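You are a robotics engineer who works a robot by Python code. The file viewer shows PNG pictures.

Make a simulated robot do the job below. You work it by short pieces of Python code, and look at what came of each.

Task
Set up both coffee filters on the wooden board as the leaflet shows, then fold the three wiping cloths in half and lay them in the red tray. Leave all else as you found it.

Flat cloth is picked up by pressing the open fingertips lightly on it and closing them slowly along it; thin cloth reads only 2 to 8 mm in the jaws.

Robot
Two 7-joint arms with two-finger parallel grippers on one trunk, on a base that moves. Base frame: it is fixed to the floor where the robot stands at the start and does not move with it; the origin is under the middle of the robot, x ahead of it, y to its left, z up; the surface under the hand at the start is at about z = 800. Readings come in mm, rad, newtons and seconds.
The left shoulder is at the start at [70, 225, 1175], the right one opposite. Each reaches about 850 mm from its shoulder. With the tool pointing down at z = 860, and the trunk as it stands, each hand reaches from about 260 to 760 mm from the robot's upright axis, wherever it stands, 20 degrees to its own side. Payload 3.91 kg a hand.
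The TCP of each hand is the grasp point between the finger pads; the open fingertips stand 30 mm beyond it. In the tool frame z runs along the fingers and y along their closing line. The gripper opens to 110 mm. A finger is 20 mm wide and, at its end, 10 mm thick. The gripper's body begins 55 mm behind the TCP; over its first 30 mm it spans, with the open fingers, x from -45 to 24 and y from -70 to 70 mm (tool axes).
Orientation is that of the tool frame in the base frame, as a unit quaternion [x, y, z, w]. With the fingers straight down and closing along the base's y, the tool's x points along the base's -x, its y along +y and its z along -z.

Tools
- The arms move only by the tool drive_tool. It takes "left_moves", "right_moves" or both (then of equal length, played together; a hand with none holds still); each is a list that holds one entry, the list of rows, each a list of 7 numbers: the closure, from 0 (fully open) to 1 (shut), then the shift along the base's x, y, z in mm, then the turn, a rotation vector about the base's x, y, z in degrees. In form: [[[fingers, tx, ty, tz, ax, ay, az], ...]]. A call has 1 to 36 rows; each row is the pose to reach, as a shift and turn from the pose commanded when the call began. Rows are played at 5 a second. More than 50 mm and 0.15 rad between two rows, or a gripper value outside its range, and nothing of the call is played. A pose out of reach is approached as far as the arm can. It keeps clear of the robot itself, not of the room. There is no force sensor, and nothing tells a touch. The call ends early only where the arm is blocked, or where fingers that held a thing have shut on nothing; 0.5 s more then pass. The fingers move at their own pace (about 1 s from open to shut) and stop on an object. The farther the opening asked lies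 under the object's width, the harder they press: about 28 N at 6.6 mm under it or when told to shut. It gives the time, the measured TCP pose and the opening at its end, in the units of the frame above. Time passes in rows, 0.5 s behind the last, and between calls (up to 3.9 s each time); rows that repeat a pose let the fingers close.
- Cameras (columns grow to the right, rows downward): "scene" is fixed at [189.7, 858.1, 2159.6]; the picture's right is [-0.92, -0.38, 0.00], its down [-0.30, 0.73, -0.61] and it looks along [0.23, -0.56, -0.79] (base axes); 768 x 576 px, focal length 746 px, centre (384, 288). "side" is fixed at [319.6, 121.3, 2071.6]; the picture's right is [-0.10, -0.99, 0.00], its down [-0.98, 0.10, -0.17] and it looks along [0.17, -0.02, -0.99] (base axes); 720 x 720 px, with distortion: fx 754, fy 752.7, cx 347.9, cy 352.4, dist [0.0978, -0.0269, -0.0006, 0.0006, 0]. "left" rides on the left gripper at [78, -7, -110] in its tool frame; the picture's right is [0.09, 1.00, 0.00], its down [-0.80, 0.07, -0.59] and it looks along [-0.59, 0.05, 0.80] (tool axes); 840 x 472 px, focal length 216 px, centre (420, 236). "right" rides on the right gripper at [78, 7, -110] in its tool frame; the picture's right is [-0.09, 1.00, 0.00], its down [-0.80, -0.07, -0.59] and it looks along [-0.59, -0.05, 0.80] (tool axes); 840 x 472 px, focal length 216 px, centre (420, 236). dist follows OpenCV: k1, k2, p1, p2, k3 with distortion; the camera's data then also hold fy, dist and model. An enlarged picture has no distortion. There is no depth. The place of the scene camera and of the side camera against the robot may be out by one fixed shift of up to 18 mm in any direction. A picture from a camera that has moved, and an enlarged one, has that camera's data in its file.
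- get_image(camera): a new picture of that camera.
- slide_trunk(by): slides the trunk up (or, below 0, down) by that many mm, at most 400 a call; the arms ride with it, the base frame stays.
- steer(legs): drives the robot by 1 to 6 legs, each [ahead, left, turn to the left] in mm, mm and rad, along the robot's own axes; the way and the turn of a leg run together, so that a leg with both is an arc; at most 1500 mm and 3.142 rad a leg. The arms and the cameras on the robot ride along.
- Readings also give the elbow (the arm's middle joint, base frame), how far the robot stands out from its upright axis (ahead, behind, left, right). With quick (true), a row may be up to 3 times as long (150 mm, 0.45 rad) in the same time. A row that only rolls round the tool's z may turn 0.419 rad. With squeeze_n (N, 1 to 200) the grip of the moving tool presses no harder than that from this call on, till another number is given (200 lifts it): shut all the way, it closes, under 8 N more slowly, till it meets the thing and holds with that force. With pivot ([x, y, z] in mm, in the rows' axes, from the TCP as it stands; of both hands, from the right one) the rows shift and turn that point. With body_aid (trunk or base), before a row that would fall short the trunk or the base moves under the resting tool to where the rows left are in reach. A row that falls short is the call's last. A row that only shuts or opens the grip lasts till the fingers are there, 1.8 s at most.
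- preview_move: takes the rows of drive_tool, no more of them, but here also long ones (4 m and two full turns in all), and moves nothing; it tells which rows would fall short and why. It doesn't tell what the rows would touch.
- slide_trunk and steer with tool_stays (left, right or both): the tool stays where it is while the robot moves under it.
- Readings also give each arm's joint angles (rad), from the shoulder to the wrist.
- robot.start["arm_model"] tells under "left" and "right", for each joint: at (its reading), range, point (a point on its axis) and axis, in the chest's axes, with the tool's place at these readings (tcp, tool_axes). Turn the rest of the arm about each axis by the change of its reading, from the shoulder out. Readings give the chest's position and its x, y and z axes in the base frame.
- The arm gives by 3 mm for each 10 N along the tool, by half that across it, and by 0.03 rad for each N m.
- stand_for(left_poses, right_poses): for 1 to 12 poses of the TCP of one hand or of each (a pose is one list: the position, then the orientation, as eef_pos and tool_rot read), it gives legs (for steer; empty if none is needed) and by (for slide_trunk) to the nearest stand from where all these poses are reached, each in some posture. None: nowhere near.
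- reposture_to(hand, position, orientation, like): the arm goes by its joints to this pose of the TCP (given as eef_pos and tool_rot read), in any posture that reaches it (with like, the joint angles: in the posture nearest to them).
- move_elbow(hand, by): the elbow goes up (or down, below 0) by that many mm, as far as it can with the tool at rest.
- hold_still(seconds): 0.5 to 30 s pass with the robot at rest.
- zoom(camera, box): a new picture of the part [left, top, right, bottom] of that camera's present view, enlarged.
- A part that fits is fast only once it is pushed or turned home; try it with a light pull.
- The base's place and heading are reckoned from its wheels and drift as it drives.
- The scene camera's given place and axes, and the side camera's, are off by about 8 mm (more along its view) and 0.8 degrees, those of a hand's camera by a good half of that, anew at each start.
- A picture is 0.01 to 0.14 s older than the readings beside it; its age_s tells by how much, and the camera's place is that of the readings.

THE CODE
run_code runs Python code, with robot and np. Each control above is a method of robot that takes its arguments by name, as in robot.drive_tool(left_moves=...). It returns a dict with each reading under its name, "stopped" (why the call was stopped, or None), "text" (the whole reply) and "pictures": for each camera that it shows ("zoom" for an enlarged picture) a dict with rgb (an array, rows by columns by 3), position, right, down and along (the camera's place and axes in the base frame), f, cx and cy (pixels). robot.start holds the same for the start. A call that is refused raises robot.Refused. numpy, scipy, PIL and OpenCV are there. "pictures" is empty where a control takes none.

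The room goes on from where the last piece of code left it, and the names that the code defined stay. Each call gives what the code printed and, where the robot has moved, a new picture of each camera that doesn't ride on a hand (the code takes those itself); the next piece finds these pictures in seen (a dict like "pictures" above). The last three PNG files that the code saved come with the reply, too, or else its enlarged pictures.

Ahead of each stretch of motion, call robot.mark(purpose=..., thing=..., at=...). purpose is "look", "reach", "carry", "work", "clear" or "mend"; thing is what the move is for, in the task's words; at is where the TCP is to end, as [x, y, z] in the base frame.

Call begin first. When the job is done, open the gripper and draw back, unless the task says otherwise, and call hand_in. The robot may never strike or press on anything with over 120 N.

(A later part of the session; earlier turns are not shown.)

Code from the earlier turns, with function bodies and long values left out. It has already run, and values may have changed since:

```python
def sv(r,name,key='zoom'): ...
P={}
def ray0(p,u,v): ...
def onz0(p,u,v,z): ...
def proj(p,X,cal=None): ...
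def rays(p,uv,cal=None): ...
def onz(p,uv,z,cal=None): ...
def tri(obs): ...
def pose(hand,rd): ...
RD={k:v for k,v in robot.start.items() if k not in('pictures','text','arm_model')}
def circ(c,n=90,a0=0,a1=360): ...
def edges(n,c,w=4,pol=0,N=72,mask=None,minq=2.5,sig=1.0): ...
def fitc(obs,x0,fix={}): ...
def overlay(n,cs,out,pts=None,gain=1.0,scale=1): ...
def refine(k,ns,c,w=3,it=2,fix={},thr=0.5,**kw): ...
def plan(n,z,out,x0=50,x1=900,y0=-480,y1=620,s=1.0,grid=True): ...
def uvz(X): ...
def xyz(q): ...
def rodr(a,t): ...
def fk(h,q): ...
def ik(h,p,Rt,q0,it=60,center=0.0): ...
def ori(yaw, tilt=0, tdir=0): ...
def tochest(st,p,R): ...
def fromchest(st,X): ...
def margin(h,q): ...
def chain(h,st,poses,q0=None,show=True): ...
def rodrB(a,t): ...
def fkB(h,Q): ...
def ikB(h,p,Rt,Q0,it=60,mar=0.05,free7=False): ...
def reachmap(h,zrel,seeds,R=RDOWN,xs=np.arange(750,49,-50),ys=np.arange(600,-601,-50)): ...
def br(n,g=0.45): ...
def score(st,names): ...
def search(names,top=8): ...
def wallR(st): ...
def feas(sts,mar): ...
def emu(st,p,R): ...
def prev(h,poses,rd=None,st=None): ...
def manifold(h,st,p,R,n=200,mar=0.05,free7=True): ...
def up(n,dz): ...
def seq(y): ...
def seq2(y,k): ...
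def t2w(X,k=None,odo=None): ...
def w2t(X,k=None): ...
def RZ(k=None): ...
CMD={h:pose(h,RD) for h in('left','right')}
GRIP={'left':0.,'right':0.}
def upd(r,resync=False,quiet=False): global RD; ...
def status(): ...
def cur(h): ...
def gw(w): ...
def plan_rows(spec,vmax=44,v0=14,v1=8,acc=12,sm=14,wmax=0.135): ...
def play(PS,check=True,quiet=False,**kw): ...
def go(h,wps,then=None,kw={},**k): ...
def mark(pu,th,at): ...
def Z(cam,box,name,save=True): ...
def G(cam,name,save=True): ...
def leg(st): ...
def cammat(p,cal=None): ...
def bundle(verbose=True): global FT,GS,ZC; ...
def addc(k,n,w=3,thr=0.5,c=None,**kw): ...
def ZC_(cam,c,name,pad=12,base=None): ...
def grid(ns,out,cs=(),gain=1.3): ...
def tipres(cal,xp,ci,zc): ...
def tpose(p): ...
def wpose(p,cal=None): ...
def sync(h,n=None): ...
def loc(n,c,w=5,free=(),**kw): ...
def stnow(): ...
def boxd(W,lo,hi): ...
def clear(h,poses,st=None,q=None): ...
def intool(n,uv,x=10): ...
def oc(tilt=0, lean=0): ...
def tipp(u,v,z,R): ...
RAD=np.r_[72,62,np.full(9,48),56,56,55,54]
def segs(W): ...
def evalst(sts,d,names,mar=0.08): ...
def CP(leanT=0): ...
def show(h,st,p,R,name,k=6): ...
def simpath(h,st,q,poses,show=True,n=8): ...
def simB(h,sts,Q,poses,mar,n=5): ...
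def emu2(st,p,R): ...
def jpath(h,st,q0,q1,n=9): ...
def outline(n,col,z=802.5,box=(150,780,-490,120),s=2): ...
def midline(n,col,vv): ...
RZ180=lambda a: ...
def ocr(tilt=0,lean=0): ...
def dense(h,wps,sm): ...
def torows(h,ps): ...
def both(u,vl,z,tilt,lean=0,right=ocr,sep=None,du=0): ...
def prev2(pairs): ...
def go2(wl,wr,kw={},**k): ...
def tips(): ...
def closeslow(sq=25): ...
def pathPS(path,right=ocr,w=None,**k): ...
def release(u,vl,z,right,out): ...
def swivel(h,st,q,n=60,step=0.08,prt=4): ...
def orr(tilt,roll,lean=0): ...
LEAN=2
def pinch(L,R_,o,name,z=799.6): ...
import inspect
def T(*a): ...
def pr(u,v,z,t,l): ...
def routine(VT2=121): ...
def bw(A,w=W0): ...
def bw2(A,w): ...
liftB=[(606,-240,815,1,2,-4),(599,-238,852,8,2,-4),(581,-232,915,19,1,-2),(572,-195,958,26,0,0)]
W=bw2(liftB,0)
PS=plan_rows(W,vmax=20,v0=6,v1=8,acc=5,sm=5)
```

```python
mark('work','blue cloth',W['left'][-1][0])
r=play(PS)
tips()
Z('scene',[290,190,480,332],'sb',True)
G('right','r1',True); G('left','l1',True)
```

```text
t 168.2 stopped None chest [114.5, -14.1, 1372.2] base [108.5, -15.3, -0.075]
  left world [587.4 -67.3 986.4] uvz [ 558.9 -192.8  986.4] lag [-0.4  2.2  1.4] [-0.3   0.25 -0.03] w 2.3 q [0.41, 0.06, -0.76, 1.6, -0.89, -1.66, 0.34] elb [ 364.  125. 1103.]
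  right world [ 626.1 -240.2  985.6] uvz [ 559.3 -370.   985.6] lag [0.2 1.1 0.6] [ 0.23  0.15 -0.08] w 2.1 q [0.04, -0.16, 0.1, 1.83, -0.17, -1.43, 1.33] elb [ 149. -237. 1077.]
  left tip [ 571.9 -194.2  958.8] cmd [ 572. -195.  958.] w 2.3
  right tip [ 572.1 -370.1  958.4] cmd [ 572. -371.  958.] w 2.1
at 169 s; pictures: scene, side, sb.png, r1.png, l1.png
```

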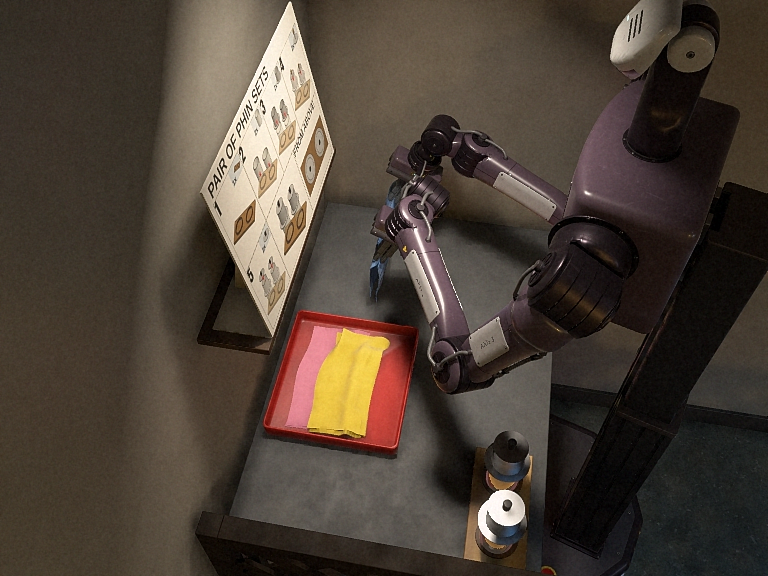

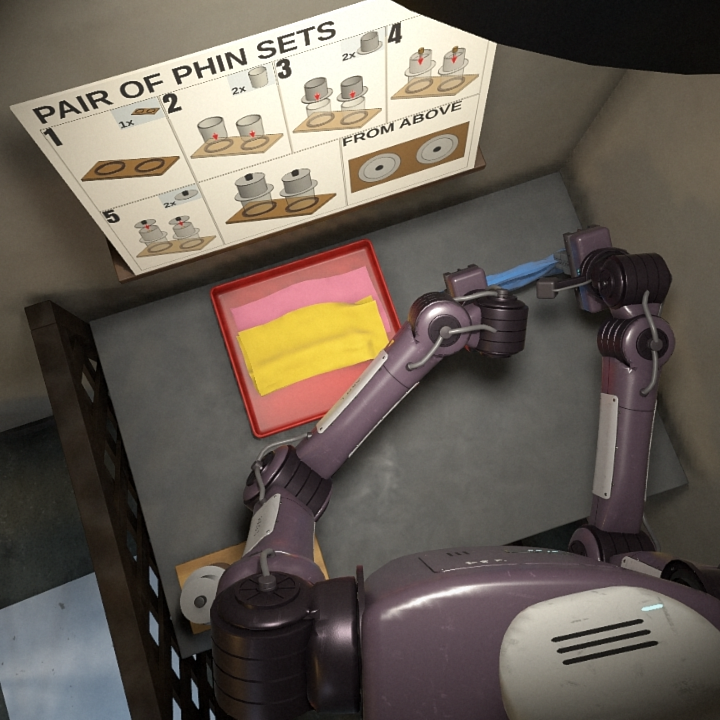

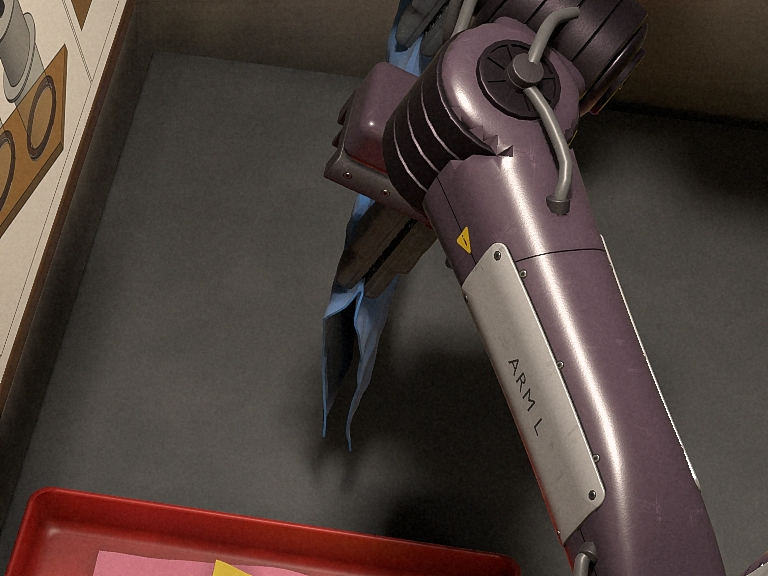

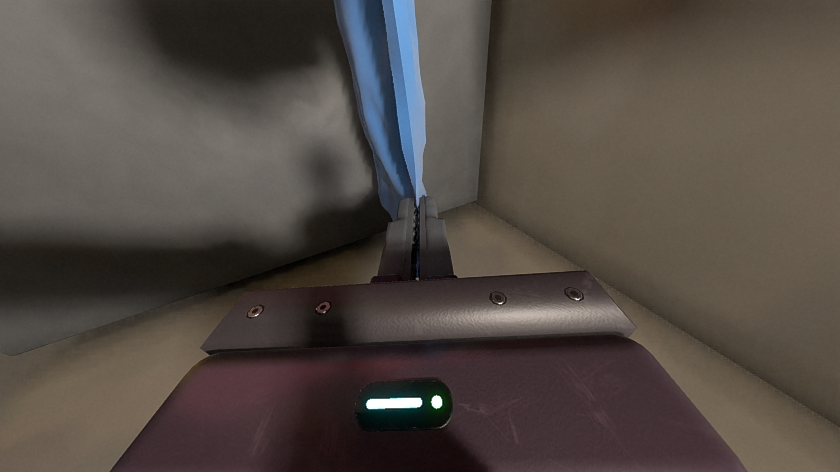

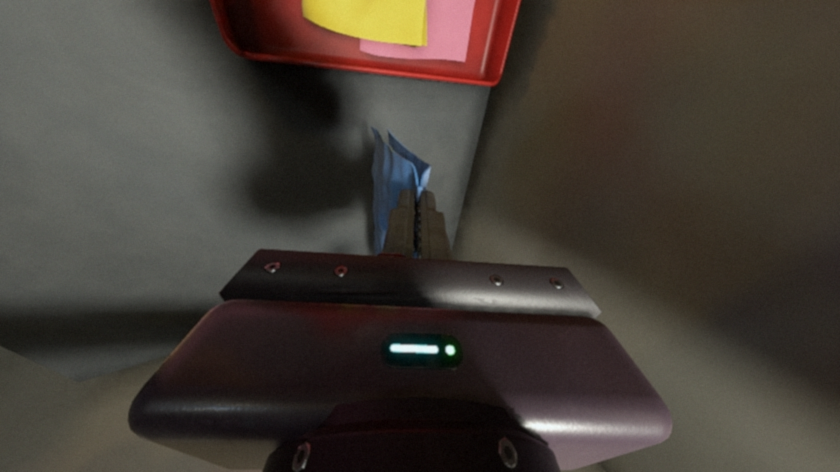

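```python
T(('sb',(324,437)),('l1',(388,132)))
T(('sb',(350,450)),('l1',(372,126)))
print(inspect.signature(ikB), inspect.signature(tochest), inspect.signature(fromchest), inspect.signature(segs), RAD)
VB=121
carryB=[(576,-60,966,29,0,0),(592,70,962,31,0,0),(606,VB,952,33,0,0)]
layB=[(620,VB,944,34,0,0),(628,VB,934,35,0,0),(600,VB,916,35,0,0),(554,VB,864,35,0,0),(521,VB,818,35,0,0)]
out=[(490,VB,880,25,0,0)]
for h in ('left','right'):
    print(h)
    simpath(h,stnow(),np.array(RD[h+'_joint angles']),[('c%d'%i,x[:2]) for i,x in enumerate(bw2([(574,-130,964,28,0,0)]+carryB[:1]+[(584,0,965,30,0,0)]+carryB[1:]+layB+out,0)[h])])
```

```text
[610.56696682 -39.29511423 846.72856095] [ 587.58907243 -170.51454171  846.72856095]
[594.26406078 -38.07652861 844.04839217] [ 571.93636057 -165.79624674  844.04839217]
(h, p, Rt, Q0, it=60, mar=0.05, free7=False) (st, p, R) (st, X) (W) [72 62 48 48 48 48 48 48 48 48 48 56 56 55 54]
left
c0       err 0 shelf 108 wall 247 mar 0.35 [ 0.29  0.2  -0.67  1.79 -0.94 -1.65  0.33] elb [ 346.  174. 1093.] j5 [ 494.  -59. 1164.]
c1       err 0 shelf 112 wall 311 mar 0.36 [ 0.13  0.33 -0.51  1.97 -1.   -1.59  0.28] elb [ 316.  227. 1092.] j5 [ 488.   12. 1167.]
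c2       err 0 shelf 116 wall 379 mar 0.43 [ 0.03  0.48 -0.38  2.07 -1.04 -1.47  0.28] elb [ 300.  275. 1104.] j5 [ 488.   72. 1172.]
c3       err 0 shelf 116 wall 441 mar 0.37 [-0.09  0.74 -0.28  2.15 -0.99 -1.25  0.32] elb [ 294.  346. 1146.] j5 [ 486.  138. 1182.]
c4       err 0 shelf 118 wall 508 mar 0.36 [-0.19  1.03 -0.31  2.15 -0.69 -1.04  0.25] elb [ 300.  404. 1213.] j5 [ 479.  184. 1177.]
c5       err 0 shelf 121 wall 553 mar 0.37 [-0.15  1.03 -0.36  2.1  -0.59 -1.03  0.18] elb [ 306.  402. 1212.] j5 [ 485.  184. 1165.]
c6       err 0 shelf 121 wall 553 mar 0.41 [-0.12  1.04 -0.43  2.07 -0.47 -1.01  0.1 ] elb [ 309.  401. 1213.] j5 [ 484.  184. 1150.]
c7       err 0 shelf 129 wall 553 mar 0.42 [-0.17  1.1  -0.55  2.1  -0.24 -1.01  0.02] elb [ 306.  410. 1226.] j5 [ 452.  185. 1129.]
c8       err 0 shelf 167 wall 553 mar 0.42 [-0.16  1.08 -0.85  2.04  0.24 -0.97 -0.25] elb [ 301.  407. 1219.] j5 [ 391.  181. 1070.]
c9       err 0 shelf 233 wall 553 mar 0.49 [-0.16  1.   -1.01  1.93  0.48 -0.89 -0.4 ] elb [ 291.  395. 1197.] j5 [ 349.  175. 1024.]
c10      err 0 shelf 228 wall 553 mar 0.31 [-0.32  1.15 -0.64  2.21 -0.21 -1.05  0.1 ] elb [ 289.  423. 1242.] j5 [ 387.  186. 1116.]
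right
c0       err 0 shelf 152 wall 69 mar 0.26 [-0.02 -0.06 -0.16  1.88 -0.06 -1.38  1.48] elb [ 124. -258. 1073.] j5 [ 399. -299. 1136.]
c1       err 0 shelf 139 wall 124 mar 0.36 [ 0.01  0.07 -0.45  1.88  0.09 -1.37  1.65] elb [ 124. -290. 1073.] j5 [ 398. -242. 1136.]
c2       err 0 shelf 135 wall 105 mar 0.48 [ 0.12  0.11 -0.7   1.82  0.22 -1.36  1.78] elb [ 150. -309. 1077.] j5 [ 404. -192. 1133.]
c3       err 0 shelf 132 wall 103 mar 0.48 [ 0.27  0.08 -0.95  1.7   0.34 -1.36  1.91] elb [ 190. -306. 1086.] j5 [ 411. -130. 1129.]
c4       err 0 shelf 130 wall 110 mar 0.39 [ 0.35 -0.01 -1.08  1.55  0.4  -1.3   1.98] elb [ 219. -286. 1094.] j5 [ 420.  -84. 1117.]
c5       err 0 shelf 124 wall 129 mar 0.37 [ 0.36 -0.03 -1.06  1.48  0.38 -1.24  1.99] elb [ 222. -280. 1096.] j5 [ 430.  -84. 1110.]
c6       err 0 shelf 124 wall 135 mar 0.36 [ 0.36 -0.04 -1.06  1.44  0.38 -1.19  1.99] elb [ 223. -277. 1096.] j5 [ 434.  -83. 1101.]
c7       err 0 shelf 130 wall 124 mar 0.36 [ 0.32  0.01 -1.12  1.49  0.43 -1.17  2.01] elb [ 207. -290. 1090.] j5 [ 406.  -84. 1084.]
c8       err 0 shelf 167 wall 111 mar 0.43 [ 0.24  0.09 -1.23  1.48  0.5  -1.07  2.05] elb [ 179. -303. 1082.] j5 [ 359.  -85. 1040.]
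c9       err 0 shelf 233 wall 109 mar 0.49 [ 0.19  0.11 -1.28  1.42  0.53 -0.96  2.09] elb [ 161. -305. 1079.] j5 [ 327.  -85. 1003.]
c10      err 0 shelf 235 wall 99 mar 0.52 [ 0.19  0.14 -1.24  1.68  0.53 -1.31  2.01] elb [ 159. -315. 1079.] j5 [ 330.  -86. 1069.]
at 169 s; pictures: none, as the robot has not moved
```

```python
W=bw2([(573,-150,965,27,0,0),(576,-60,967,29,0,0),(590,70,963,31,0,0),(604,VB,953,33,0,0)],0)
mark('carry','blue cloth',W['left'][-1][0])
PS=plan_rows(W,vmax=28,v0=8,v1=6,acc=6,sm=5)
r=play(PS)
tips()
Z('scene',[250,295,430,460],'s_chk',True)
Z('side',[190,220,450,480],'t_chk',True)
G('left','l1',True)
```

```text
t 173.0 stopped None chest [113.6, -11.3, 1372.6] base [108.5, -15.3, -0.075]
  left world [547.2 248.5 978.2] uvz [588.  124.2 978.2] lag [-0.4  3.2  0. ] [-0.39  0.5  -0.11] w 2.3 q [-0.42, 0.57, 0.02, 2.18, -0.5, -1.16, -0.4] elb [ 202.  338. 1134.]
  right world [586.9  76.  979. ] uvz [589.4 -52.8 979. ] lag [1.2 2.5 0.8] [ 0.23  0.46 -0.18] w 2.1 q [0.36, 0.0, -1.09, 1.57, 0.36, -1.31, 2.03] elb [ 219. -289. 1095.]
  left tip [604.7 123.2 953.6] cmd [604. 121. 953.] w 2.3
  right tip [604.9 -52.8 953.6] cmd [604. -55. 953.] w 2.1
at 174 s; pictures: scene, side, s_chk.png, t_chk.png, l1.png
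```

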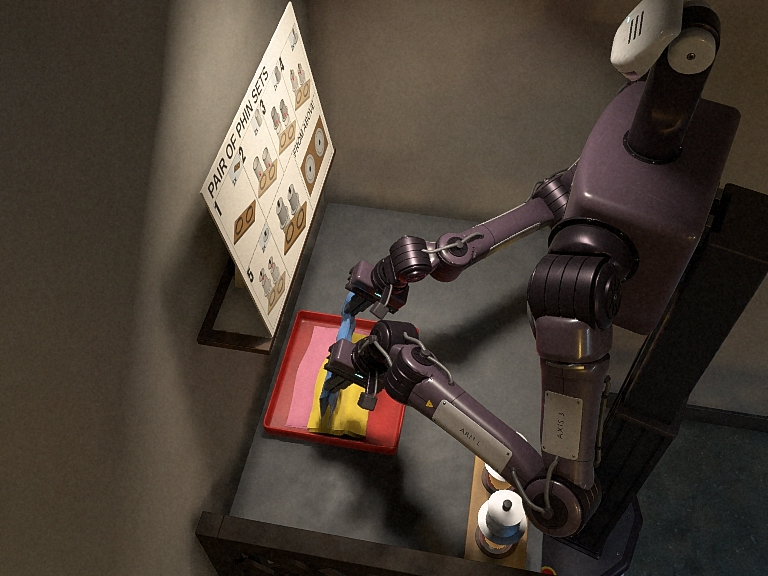

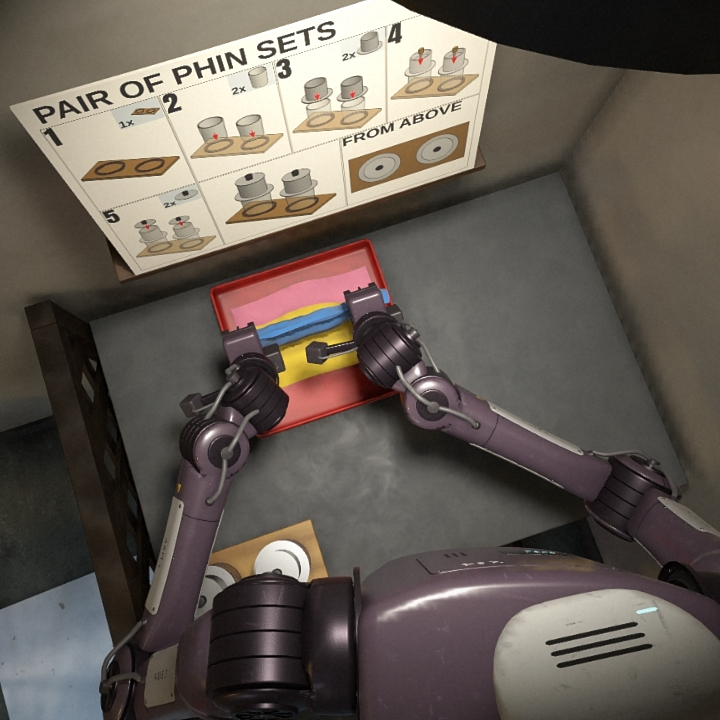

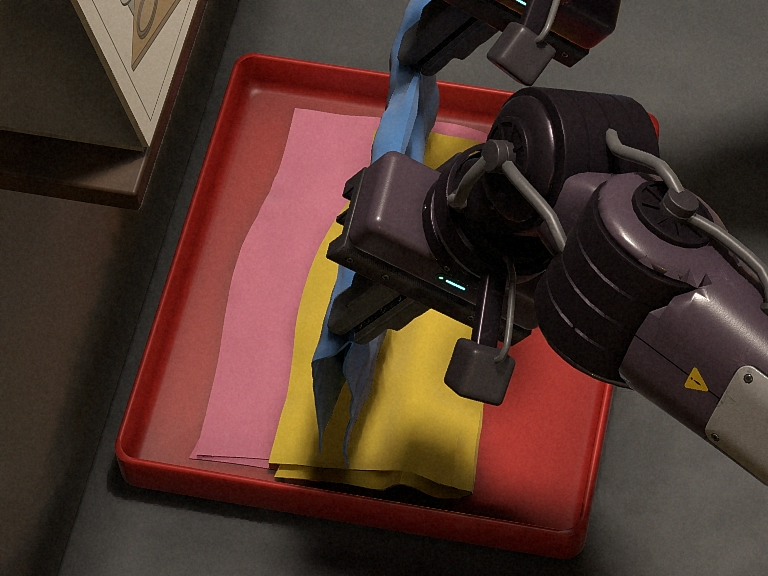

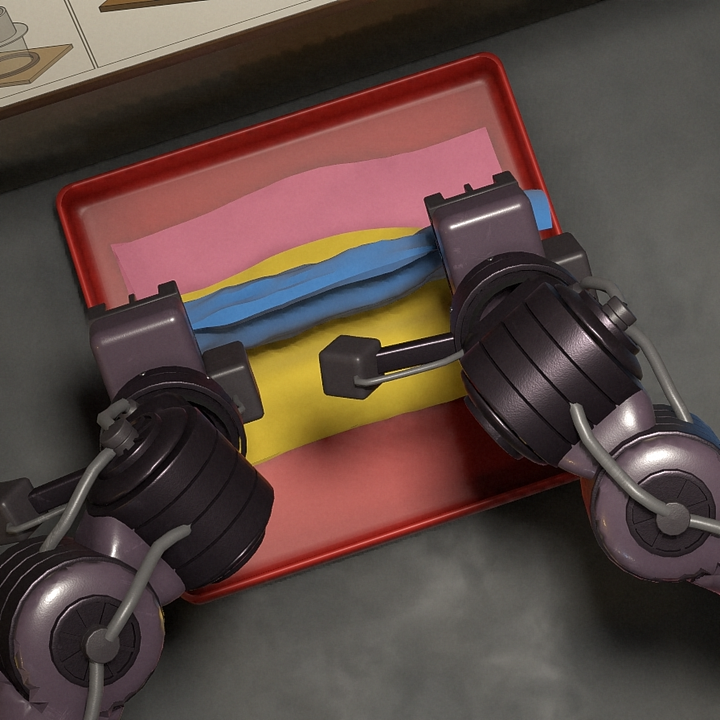

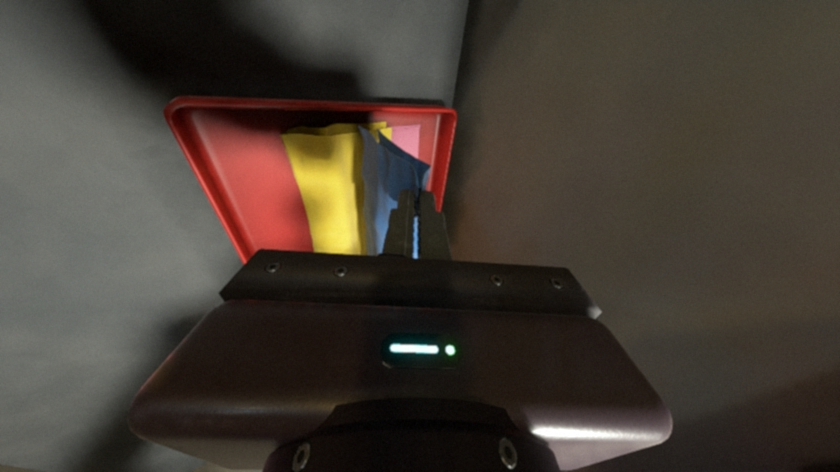

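```python
T(('s_chk',(320,457)),('l1',(377,130)))
T(('s_chk',(346,460)),('l1',(358,124)))
def stackd(S):
    d=[]
    for c in ((264,182),(263,296)):
        r=np.hypot(S[:,0]-c[0],S[:,1]-c[1])
        d1=np.hypot(np.maximum(r-42,0),np.maximum(S[:,2]-953,0))
        d2=np.hypot(np.maximum(r-10,0),np.maximum(S[:,2]-969,0))
        d.append(np.minimum(d1,d2))
    return np.min(d,0)
def simL(q,poses):
    st=stnow(); Q=np.array(q)
    for nm,(p,R) in poses:
        p2,R2=tochest(st,p,R)
        out_=ikB('left',p2,R2,Q[None] if Q.ndim==1 else Q,it=40,mar=0.03)
        Q,e,pts=out_[0],out_[1],out_[2]
        Wp=uvz(fromchest(st,pts[0]))
        S=segs(Wp)
        print(nm,'err',np.round(e,1),'stack',np.round((stackd(S)-RAD).min()),'elb',np.round(Wp[3]),'j5',np.round(Wp[4]),np.round(Q[0],2))
try:
    simL(RD['left_joint angles'],[('c%d'%i,x[:2]) for i,x in enumerate(bw2([(604,VB,953,33,0,0)]+layB+out,0)['left'])])
except Exception as e:
    import traceback; traceback.print_exc()
simpath('left',stnow(),np.array(RD['left_joint angles']),[('c%d'%i,x[:2]) for i,x in enumerate(bw2(layB+out,0)['left'])])
```

```text
[574.66624221 280.44051842 842.73088384] [621.74279523 149.41241876 842.73088384]
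[555.85655071 280.79966808 847.69241414] [603.45670274 153.83421751 847.69241414]
Traceback (most recent call last):
  File "code109", line 21, in <module>
    simL(RD['left_joint angles'],[('c%d'%i,x[:2]) for i,x in enumerate(bw2([(604,VB,953,33,0,0)]+layB+out,0)['left'])])
    ~~~~^^^^^^^^^^^^^^^^^^^^^^^^^^^^^^^^^^^^^^^^^^^^^^^^^^^^^^^^^^^^^^^^^^^^^^^^^^^^^^^^^^^^^^^^^^^^^^^^^^^^^^^^^^^^^^^
  File "code109", line 18, in simL
    S=segs(Wp)
  File "code61", line 13, in segs
    def segs(W): return np.concatenate([np.linspace(W[:,3],W[:,4],12,axis=1),np.linspace(W[:,4],W[:,5],3,axis=1)],1)
                                                    ~^^^^^
IndexError: index 3 is out of bounds for axis 1 with size 3
c0       err 0 shelf 124 wall 553 mar 0.34 [-0.36  0.64 -0.07  2.11 -0.39 -1.13 -0.42] elb [ 224.  350. 1140.] j5 [ 456.  183. 1138.]
c1       err 0 shelf 124 wall 553 mar 0.41 [-0.34  0.69 -0.14  2.07 -0.3  -1.09 -0.43] elb [ 235.  357. 1146.] j5 [ 459.  181. 1127.]
c2       err 0 shelf 130 wall 553 mar 0.42 [-0.4   0.79 -0.25  2.1  -0.1  -1.05 -0.45] elb [ 233.  380. 1168.] j5 [ 429.  180. 1111.]
c3       err 0 shelf 167 wall 553 mar 0.42 [-0.41  0.87 -0.53  2.03  0.29 -0.94 -0.56] elb [ 239.  392. 1182.] j5 [ 376.  172. 1062.]
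c4       err 0 shelf 233 wall 553 mar 0.49 [-0.41  0.82 -0.69  1.92  0.47 -0.83 -0.65] elb [ 230.  382. 1171.] j5 [ 338.  165. 1020.]
c5       err 0 shelf 235 wall 553 mar 0.31 [-0.62  0.85 -0.31  2.21 -0.05 -1.08 -0.38] elb [ 203.  401. 1196.] j5 [ 360.  182. 1101.]
at 174 s; pictures: none, as the robot has not moved
```

```python
VB=119
layB=[(620,VB,944,34,0,0),(628,VB,934,35,0,0),(600,VB,916,35,0,0),(554,VB,864,35,0,0),(521,VB,818,35,0,0)]
def simL(q,poses):
    st=stnow(); Q=np.array(q)[None]
    for nm,(p,R) in poses:
        p2,R2=tochest(st,p,R)
        out_=ikB('left',p2,R2,Q,it=40,mar=0.03)
        Q,e,pts=out_[0],out_[1],out_[2]
        Wp=uvz(fromchest(st,pts[0]))
        S=segs(Wp[None])[0]
        sh=Wp[1]; el=Wp[3]; wr=Wp[5]
        # worst case: lowest elbow on its circle
        a=(Wp[4]-sh); a/=np.linalg.norm(a); c=sh+a*((el-sh)@a); rr=np.linalg.norm(el-c)
        b1=np.cross(a,[0,0,1]); b1/=np.linalg.norm(b1); b2=np.cross(a,b1)
        worst=999
        for th in np.linspace(0,2*np.pi,72):
            e2=c+rr*(np.cos(th)*b1+np.sin(th)*b2)
            S2=np.linspace(e2,Wp[4],12)
            worst=min(worst,(stackd(S2)-RAD[:12]).min())
        print(nm,'err',np.round(e,1),'stack',np.round((stackd(S)-RAD).min()),'worst',round(worst),'elb',np.round(el),'j5',np.round(Wp[4]),np.round(Q[0],2))
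simL(RD['left_joint angles'],[('c%d'%i,x[:2]) for i,x in enumerate(bw2([(604,121,953,33,0,0)]+layB+out,0)['left'])])
```

```text
c0 err [0.] stack 108.0 worst 67 elb [ 209.  345. 1137.] j5 [ 445.  184. 1148.] [-0.41  0.6  -0.02  2.17 -0.45 -1.16 -0.4 ]
c1 err [0.] stack 108.0 worst 62 elb [ 226.  350. 1140.] j5 [ 457.  181. 1138.] [-0.36  0.64 -0.08  2.11 -0.38 -1.13 -0.41]
c2 err [0.] stack 115.0 worst 61 elb [ 237.  358. 1147.] j5 [ 460.  180. 1127.] [-0.33  0.69 -0.15  2.07 -0.3  -1.09 -0.42]
c3 err [0.] stack 133.0 worst 79 elb [ 237.  380. 1169.] j5 [ 430.  178. 1111.] [-0.39  0.8  -0.27  2.1  -0.1  -1.05 -0.43]
c4 err [0.] stack 75.0 worst 61 elb [ 246.  394. 1184.] j5 [ 377.  171. 1062.] [-0.39  0.89 -0.57  2.03  0.29 -0.95 -0.53]
c5 err [0.] stack 20.0 worst 20 elb [ 241.  385. 1174.] j5 [ 340.  165. 1020.] [-0.37  0.85 -0.74  1.92  0.48 -0.85 -0.61]
c6 err [0.] stack 104.0 worst 90 elb [ 215.  407. 1202.] j5 [ 363.  184. 1103.] [-0.59  0.89 -0.34  2.21 -0.07 -1.08 -0.31]
at 174 s; pictures: none, as the robot has not moved
```

```python
layB=[(626,VB,944,33,0,0),(637,VB,935,33,0,0),(609,VB,917,33,0,0),(563,VB,865,31,0,0),(530,VB,818,29,0,0)]
out=[(500,VB,880,22,0,0)]
simL(RD['left_joint angles'],[('c%d'%i,x[:2]) for i,x in enumerate(bw2([(604,121,953,33,0,0)]+layB+out,0)['left'])])
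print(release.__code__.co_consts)
import dis
dis.dis(release)
```

```text
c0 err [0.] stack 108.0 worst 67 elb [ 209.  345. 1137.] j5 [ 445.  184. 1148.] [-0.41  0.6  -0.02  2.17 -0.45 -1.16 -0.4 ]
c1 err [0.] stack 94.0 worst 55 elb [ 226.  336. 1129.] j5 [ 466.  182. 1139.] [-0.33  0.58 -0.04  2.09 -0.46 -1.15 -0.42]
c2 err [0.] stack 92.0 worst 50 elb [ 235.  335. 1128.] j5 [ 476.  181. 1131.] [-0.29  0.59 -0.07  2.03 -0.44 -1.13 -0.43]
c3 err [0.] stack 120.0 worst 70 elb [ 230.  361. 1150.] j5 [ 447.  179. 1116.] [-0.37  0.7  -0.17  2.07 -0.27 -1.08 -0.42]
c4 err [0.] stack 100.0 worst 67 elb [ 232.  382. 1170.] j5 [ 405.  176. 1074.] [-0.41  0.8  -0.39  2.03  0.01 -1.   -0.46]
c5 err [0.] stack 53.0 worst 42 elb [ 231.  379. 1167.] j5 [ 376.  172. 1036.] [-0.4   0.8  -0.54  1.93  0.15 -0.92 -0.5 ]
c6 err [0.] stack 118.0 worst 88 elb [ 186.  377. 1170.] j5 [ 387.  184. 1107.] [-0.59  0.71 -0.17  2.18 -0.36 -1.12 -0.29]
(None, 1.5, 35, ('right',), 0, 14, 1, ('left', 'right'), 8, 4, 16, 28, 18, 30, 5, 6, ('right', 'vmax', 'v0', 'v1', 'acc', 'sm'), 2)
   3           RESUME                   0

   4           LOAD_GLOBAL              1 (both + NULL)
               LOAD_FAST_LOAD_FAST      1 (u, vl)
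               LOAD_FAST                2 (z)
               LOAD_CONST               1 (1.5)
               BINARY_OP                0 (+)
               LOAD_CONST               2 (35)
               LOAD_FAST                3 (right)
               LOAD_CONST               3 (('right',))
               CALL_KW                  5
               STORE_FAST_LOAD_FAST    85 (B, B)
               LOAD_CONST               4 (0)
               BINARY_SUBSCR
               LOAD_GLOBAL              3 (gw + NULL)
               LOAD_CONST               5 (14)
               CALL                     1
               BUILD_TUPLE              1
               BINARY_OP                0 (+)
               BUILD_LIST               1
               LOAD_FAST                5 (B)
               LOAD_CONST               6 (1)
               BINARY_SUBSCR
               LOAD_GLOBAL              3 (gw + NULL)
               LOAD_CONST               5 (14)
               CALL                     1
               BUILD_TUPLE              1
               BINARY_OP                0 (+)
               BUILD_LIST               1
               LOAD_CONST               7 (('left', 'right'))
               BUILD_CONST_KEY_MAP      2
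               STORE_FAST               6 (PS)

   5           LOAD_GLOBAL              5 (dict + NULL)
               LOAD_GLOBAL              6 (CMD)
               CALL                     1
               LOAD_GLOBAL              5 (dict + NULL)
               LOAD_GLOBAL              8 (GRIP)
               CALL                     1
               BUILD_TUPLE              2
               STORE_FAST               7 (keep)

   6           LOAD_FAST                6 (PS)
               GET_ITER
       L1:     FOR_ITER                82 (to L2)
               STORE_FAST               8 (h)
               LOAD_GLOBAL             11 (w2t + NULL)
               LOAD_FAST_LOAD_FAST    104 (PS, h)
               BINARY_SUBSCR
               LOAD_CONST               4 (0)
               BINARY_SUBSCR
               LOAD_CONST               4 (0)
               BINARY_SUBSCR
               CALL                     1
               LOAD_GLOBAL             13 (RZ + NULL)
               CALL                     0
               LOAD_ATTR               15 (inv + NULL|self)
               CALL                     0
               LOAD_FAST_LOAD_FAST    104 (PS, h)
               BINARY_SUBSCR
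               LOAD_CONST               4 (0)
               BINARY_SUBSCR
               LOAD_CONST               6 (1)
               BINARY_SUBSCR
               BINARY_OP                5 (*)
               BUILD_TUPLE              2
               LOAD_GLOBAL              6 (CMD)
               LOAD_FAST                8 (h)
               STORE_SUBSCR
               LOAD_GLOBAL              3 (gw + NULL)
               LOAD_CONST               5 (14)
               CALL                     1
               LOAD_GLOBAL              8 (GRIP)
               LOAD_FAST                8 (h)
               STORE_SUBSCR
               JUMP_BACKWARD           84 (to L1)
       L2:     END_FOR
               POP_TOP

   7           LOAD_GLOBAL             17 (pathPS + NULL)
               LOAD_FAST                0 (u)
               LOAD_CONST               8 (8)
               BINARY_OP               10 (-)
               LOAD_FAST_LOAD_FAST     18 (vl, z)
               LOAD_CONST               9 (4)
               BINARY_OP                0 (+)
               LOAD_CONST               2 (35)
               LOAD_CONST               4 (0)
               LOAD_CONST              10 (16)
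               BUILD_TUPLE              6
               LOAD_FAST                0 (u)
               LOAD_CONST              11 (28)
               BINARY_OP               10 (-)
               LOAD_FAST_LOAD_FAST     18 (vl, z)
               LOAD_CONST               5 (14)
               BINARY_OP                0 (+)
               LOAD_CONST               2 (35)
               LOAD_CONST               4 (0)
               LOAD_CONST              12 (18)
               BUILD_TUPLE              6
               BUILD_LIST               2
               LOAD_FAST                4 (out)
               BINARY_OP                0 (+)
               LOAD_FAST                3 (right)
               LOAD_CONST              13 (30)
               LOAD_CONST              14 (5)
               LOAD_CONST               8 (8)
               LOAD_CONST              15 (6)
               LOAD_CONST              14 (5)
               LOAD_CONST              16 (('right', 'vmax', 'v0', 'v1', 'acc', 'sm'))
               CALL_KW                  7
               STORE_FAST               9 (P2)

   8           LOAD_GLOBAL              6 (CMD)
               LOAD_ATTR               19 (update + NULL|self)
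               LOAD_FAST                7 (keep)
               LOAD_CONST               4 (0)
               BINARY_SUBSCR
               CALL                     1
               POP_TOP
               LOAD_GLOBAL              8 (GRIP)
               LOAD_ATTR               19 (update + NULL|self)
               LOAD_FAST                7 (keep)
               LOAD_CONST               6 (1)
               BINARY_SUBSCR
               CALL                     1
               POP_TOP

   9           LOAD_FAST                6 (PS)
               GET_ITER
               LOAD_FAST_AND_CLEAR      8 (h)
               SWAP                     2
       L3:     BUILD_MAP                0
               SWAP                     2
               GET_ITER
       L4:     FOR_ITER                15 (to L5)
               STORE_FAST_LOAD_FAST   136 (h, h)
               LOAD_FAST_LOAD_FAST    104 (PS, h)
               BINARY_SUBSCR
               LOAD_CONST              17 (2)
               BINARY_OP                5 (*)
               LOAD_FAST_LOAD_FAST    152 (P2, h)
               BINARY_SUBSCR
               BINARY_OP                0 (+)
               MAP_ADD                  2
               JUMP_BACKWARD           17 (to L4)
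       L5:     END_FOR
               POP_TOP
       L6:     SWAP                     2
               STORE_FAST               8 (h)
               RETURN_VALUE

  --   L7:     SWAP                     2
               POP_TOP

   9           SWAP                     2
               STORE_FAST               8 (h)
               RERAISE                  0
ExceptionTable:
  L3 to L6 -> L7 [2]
at 174 s; pictures: none, as the robot has not moved
```

```python
W=bw2(layB,0)
mark('carry','blue cloth',W['left'][-1][0])
PS=plan_rows(W,vmax=18,v0=10,v1=6,acc=6,sm=5)
r=play(PS)
tips()
Z('scene',[250,295,430,460],'s_chk',True)
Z('side',[190,220,450,480],'t_chk',True)
G('left','l1',True)
```

```text
t 177.5 stopped None chest [112.9, -11.6, 1372.6] base [108.6, -15.3, -0.075]
  left world [477.3 228.2 845.2] uvz [515.4 119.5 845.2] lag [-0.2  0.4  1. ] [-0.3   0.12  0.39] w 2.3 q [-0.43, 0.78, -0.5, 1.95, 0.16, -0.93, -0.53] elb [ 223.  377. 1166.]
  right world [516.   55.8 845.1] uvz [515.8 -57.2 845.1] lag [ 0.4 -0.1  0.9] [0.31 0.03 0.03] w 2.1 q [0.18, 0.08, -1.16, 1.42, 0.39, -1.05, 2.09] elb [ 162. -294. 1078.]
  left tip [530.1 118.7 819.3] cmd [530. 119. 818.] w 2.3
  right tip [530.  -57.1 818.6] cmd [530. -57. 818.] w 2.1
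at 178 s; pictures: scene, side, s_chk.png, t_chk.png, l1.png
```

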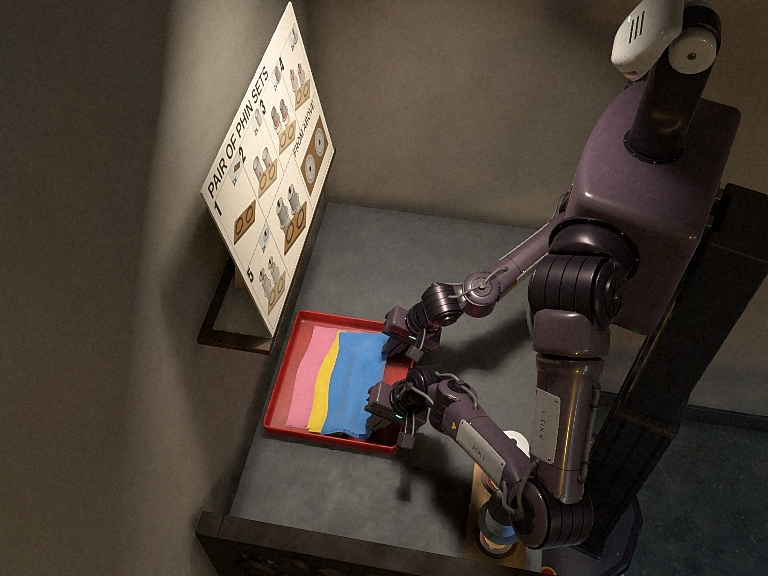

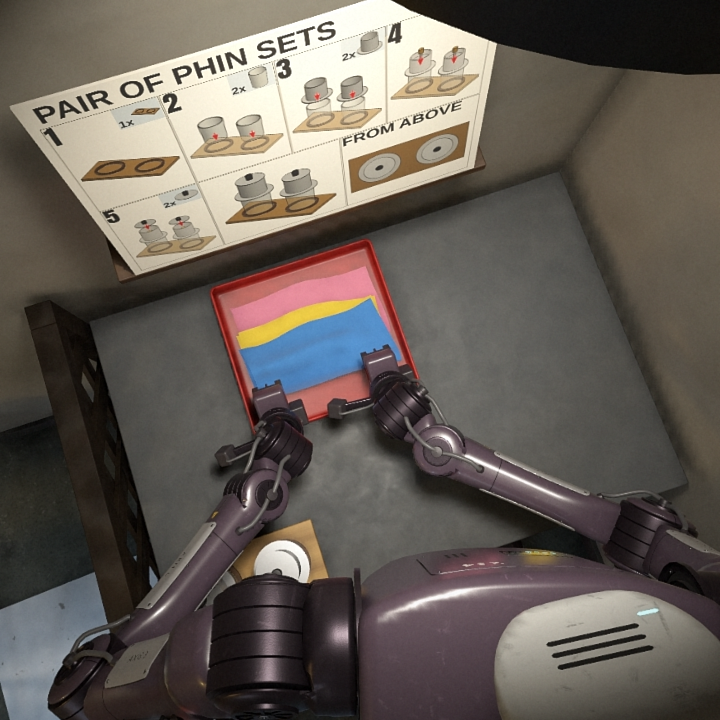

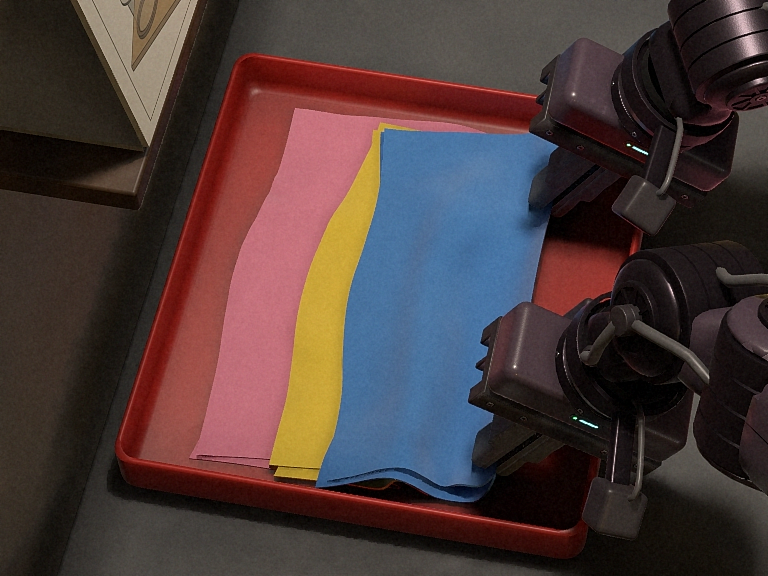

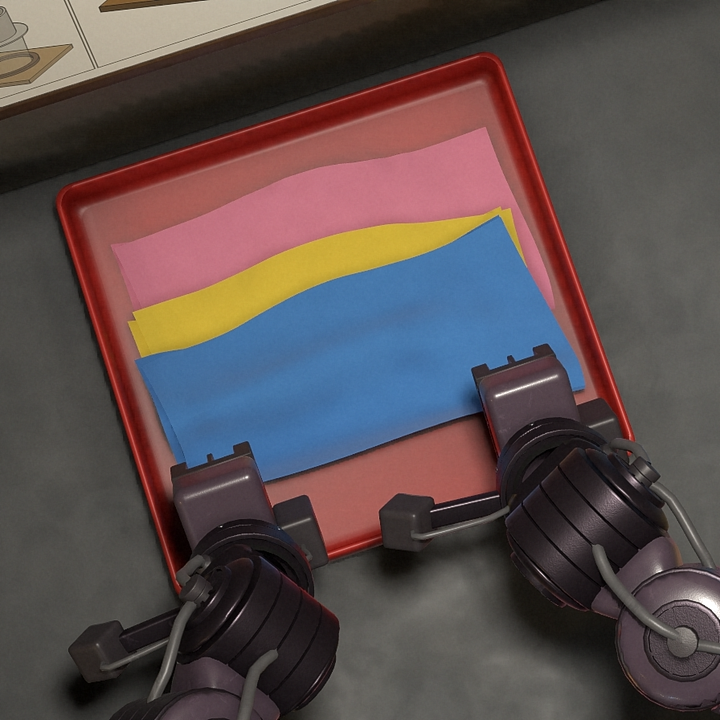

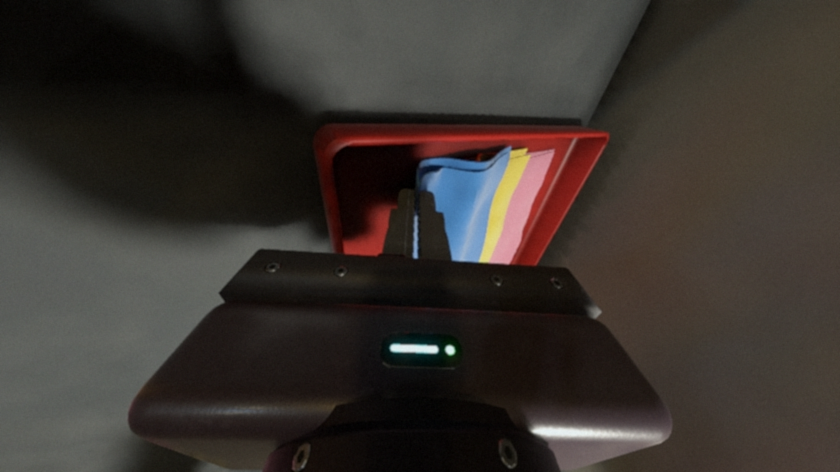

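```python
def release2(u,v,z,t,outL,outR):
    B=bw2([(u,v,z+1.5,t,0,0)],0)
    PS={h:[B[h][0][:2]+(gw(14),)] for h in B}
    keep=(dict(CMD),dict(GRIP))
    for h in PS:
        CMD[h]=(w2t(PS[h][0][0]),RZ().inv()*PS[h][0][1]); GRIP[h]=gw(14)
    wl=[pr(u-7,v,z+5,t,0)+(16,),pr(u-24,v,z+16,t,0)+(18,)]+outL
    wr=[pr(u-7,v-176,z+5,t,0)+(16,),pr(u-24,v-176,z+16,t,0)+(18,)]+outR
    P2=plan_rows({'left':wl,'right':wr},vmax=30,v0=5,v1=8,acc=6,sm=5)
    CMD.update(keep[0]); GRIP.update(keep[1])
    return {h:PS[h]*2+P2[h] for h in PS}
outL=[pr(494,VB,875,22,0)+(40,),pr(465,VB-10,985,10,0)+(110,)]
outR=[pr(494,VB-176,875,22,0)+(40,),pr(455,VB-230,985,10,0)+(110,)]
PS=release2(530,VB,818,29,outL,outR)
print(len(PS['left']))
simL(RD['left_joint angles'],[('r%d'%i,x[:2]) for i,x in enumerate(PS['left'])])
for p,R,g in PS['left']:
    w=110*(1-g); M=R.as_matrix()
    tip=p+30*M[:,2]
    c=[uvz(tip+s*(w/2+10)*M[:,1]) for s in (-1,1)]
    c=min(c,key=lambda x:x[0]); print(np.round(uvz(tip)),round(w),'near finger',np.round(c))
simpath('right',stnow(),np.array(RD['right_joint angles']),[('o%d'%i,x[:2]) for i,x in enumerate(outR)])
simpath('left',stnow(),np.array(RD['left_joint angles']),[('o%d'%i,x[:2]) for i,x in enumerate(outL)])
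```

```text
14
r0 err [0.] stack 53.0 worst 43 elb [ 224.  376. 1165.] j5 [ 375.  171. 1037.] [-0.42  0.78 -0.51  1.94  0.15 -0.93 -0.53]
r1 err [0.] stack 53.0 worst 43 elb [ 224.  376. 1165.] j5 [ 375.  171. 1037.] [-0.42  0.78 -0.51  1.94  0.15 -0.93 -0.53]
r2 err [0.] stack 51.0 worst 44 elb [ 223.  379. 1168.] j5 [ 370.  171. 1039.] [-0.44  0.79 -0.51  1.95  0.17 -0.93 -0.53]
r3 err [0.] stack 50.0 worst 47 elb [ 221.  384. 1173.] j5 [ 360.  171. 1044.] [-0.46  0.81 -0.53  1.99  0.21 -0.94 -0.54]
r4 err [0.] stack 59.0 worst 56 elb [ 217.  391. 1181.] j5 [ 354.  173. 1057.] [-0.5   0.83 -0.5   2.05  0.19 -0.97 -0.52]
r5 err [0.] stack 89.0 worst 76 elb [ 201.  389. 1181.] j5 [ 368.  179. 1084.] [-0.57  0.79 -0.33  2.13 -0.06 -1.06 -0.41]
r6 err [0.] stack 120.0 worst 93 elb [ 167.  365. 1164.] j5 [ 381.  183. 1112.] [-0.62  0.63 -0.11  2.2  -0.4  -1.15 -0.33]
r7 err [0.] stack 120.0 worst 101 elb [ 131.  312. 1135.] j5 [ 386.  183. 1131.] [-0.62  0.39  0.06  2.26 -0.71 -1.27 -0.34]
r8 err [0.] stack 111.0 worst 106 elb [ 105.  229. 1111.] j5 [ 385.  181. 1143.] [-0.57  0.08  0.22  2.3  -0.95 -1.4  -0.44]
r9 err [0.] stack 113.0 worst 112 elb [  98.  155. 1106.] j5 [ 379.  174. 1151.] [-0.52 -0.17  0.33  2.34 -1.04 -1.53 -0.6 ]
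r10 err [0.] stack 123.0 worst 118 elb [  99.  112. 1109.] j5 [ 375.  167. 1159.] [-0.48 -0.31  0.37  2.38 -1.03 -1.62 -0.73]
r11 err [0.] stack 131.0 worst 122 elb [  99.   95. 1113.] j5 [ 372.  160. 1167.] [-0.47 -0.37  0.37  2.41 -0.97 -1.68 -0.84]
r12 err [0.] stack 136.0 worst 125 elb [  97.   96. 1114.] j5 [ 370.  154. 1174.] [-0.48 -0.37  0.34  2.43 -0.86 -1.72 -0.92]
r13 err [0.] stack 138.0 worst 125 elb [  96.   95. 1115.] j5 [ 369.  151. 1178.] [-0.48 -0.37  0.32  2.45 -0.8  -1.75 -0.96]
[530. 119. 820.] 14 near finger [515. 119. 811.]
[530. 119. 820.] 14 near finger [515. 119. 811.]
[525. 119. 822.] 15 near finger [509. 119. 814.]
[515. 119. 828.] 17 near finger [499. 119. 819.]
[504. 119. 840.] 21 near finger [486. 119. 830.]
[498. 119. 861.] 32 near finger [474. 119. 850.]
[491. 118. 886.] 47 near finger [460. 118. 874.]
[485. 116. 908.] 61 near finger [447. 116. 896.]
[480. 114. 928.] 74 near finger [435. 114. 915.]
[475. 113. 945.] 85 near finger [425. 113. 932.]
[472. 111. 960.] 94 near finger [416. 111. 947.]
[469. 110. 971.] 101 near finger [409. 110. 959.]
[466. 110. 979.] 106 near finger [404. 110. 968.]
[465. 109. 985.] 110 near finger [401. 109. 974.]
o0       err 0 shelf 222 wall 110 mar 0.49 [ 0.17  0.12 -1.15  1.65  0.41 -1.34  2.04] elb [ 155. -304. 1078.] j5 [ 345.  -90. 1070.]
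o1       err 0 shelf 186 wall 101 mar 0.16 [ 0.14  0.15 -0.95  2.    0.36 -1.85  1.89] elb [ 149. -312. 1078.] j5 [ 353. -134. 1169.]
o0       err 0 shelf 222 wall 551 mar 0.34 [-0.61  0.7  -0.19  2.17 -0.27 -1.11 -0.37] elb [ 179.  376. 1171.] j5 [ 376.  182. 1101.]
o1       err 0 shelf 176 wall 509 mar 0.03 [-0.48 -0.37  0.32  2.45 -0.8  -1.75 -0.96] elb [  96.   95. 1115.] j5 [ 369.  151. 1178.]
at 178 s; pictures: none, as the robot has not moved
```

```python
outL=[pr(494,VB,875,23,0)+(40,),pr(490,VB+25,990,22,0)+(110,)]
outR=[pr(494,VB-176,875,23,0)+(40,),pr(470,VB-240,990,20,0)+(110,)]
PS=release2(530,VB,818,29,outL,outR)
print(len(PS['left']))
simL(RD['left_joint angles'],[('r%d'%i,x[:2]) for i,x in enumerate(PS['left'])])
simpath('right',stnow(),np.array(RD['right_joint angles']),[('o%d'%i,x[:2]) for i,x in enumerate(outR)])
simpath('left',stnow(),np.array(RD['left_joint angles']),[('o%d'%i,x[:2]) for i,x in enumerate(outL)])
```

```text
14
r0 err [0.] stack 53.0 worst 43 elb [ 224.  376. 1165.] j5 [ 375.  171. 1037.] [-0.42  0.78 -0.51  1.94  0.15 -0.93 -0.53]
r1 err [0.] stack 53.0 worst 43 elb [ 224.  376. 1165.] j5 [ 375.  171. 1037.] [-0.42  0.78 -0.51  1.94  0.15 -0.93 -0.53]
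r2 err [0.] stack 51.0 worst 44 elb [ 222.  379. 1168.] j5 [ 369.  171. 1039.] [-0.44  0.79 -0.51  1.95  0.17 -0.93 -0.53]
r3 err [0.] stack 50.0 worst 47 elb [ 221.  385. 1174.] j5 [ 359.  171. 1044.] [-0.46  0.81 -0.53  1.99  0.21 -0.94 -0.54]
r4 err [0.] stack 59.0 worst 56 elb [ 217.  391. 1181.] j5 [ 354.  173. 1057.] [-0.5   0.83 -0.5   2.05  0.19 -0.97 -0.52]
r5 err [0.] stack 88.0 worst 77 elb [ 203.  391. 1184.] j5 [ 365.  178. 1085.] [-0.57  0.8  -0.34  2.14 -0.03 -1.05 -0.42]
r6 err [0.] stack 117.0 worst 94 elb [ 177.  381. 1178.] j5 [ 374.  185. 1112.] [-0.64  0.72 -0.16  2.22 -0.28 -1.12 -0.35]
r7 err [0.] stack 134.0 worst 105 elb [ 153.  366. 1171.] j5 [ 376.  192. 1133.] [-0.69  0.62 -0.02  2.28 -0.45 -1.16 -0.33]
r8 err [0.] stack 137.0 worst 112 elb [ 126.  336. 1155.] j5 [ 377.  198. 1151.] [-0.69  0.46  0.12  2.34 -0.65 -1.21 -0.33]
r9 err [0.] stack 137.0 worst 117 elb [ 104.  287. 1134.] j5 [ 375.  202. 1164.] [-0.67  0.26  0.24  2.38 -0.85 -1.27 -0.37]
r10 err [0.] stack 131.0 worst 121 elb [  92.  223. 1117.] j5 [ 371.  204. 1172.] [-0.61  0.04  0.35  2.41 -1.02 -1.33 -0.45]
r11 err [0.] stack 128.0 worst 126 elb [  90.  165. 1110.] j5 [ 365.  203. 1176.] [-0.55 -0.16  0.44  2.44 -1.11 -1.39 -0.58]
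r12 err [0.] stack 131.0 worst 131 elb [  93.  126. 1111.] j5 [ 360.  200. 1180.] [-0.51 -0.28  0.5   2.46 -1.13 -1.43 -0.69]
r13 err [0.] stack 135.0 worst 134 elb [  96.  104. 1113.] j5 [ 356.  198. 1182.] [-0.49 -0.35  0.54  2.48 -1.13 -1.46 -0.77]
o0       err 0 shelf 226 wall 107 mar 0.49 [ 0.17  0.13 -1.17  1.65  0.42 -1.33  2.04] elb [ 156. -307. 1079.] j5 [ 341.  -90. 1069.]
o1       err 0 shelf 208 wall 66 mar 0.32 [ 0.17  0.27 -1.03  2.07  0.41 -1.69  1.94] elb [ 145. -348. 1085.] j5 [ 333. -148. 1165.]
o0       err 0 shelf 226 wall 551 mar 0.34 [-0.61  0.74 -0.23  2.18 -0.19 -1.1  -0.38] elb [ 186.  383. 1178.] j5 [ 372.  181. 1099.]
o1       err 0 shelf 196 wall 521 mar 0.04 [-0.5  -0.35  0.53  2.48 -1.11 -1.46 -0.78] elb [  94.  107. 1113.] j5 [ 356.  197. 1182.]
at 178 s; pictures: none, as the robot has not moved
```

```python
outL=[pr(497,VB,872,24,0)+(36,),pr(505,VB+30,965,22,0)+(110,)]
outR=[pr(497,VB-176,872,24,0)+(36,),pr(480,VB-235,965,20,0)+(110,)]
PS=release2(530,VB,818,29,outL,outR)
mark('clear','blue cloth',outL[-1][0])
r=play(PS)
tips()
Z('scene',[250,295,430,460],'s_chk',True)
Z('side',[190,220,450,480],'t_chk',True)
Z('scene',[440,410,560,570],'f_chk',True)
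```

```text
t 181.5 stopped None chest [112.4, -12.4, 1372.6] base [108.6, -15.3, -0.075]
  left world [449.5 253.4 993.6] uvz [493.7 150.1 993.6] lag [-0.3  1.1  0.8] [-0.33  0.32  0.22] w 109.7 q [-0.58, -0.18, 0.41, 2.41, -0.76, -1.38, -0.92] elb [  83.  157. 1114.]
  right world [483.9 -11.9 994.2] uvz [ 469.9 -116.4  994.2] lag [ 0.2 -0.3  1. ] [0.28 0.03 0.05] w 110.0 q [0.15, 0.24, -1.03, 2.0, 0.44, -1.61, 1.9] elb [ 142. -340. 1083.]
  left tip [504.9 149.2 966. ] cmd [505. 149. 965.] w 109.7
  right tip [ 479.7 -116.3  965.9] cmd [ 480. -116.  965.] w 110.0
at 182 s; pictures: scene, side, s_chk.png, t_chk.png, f_chk.png
```

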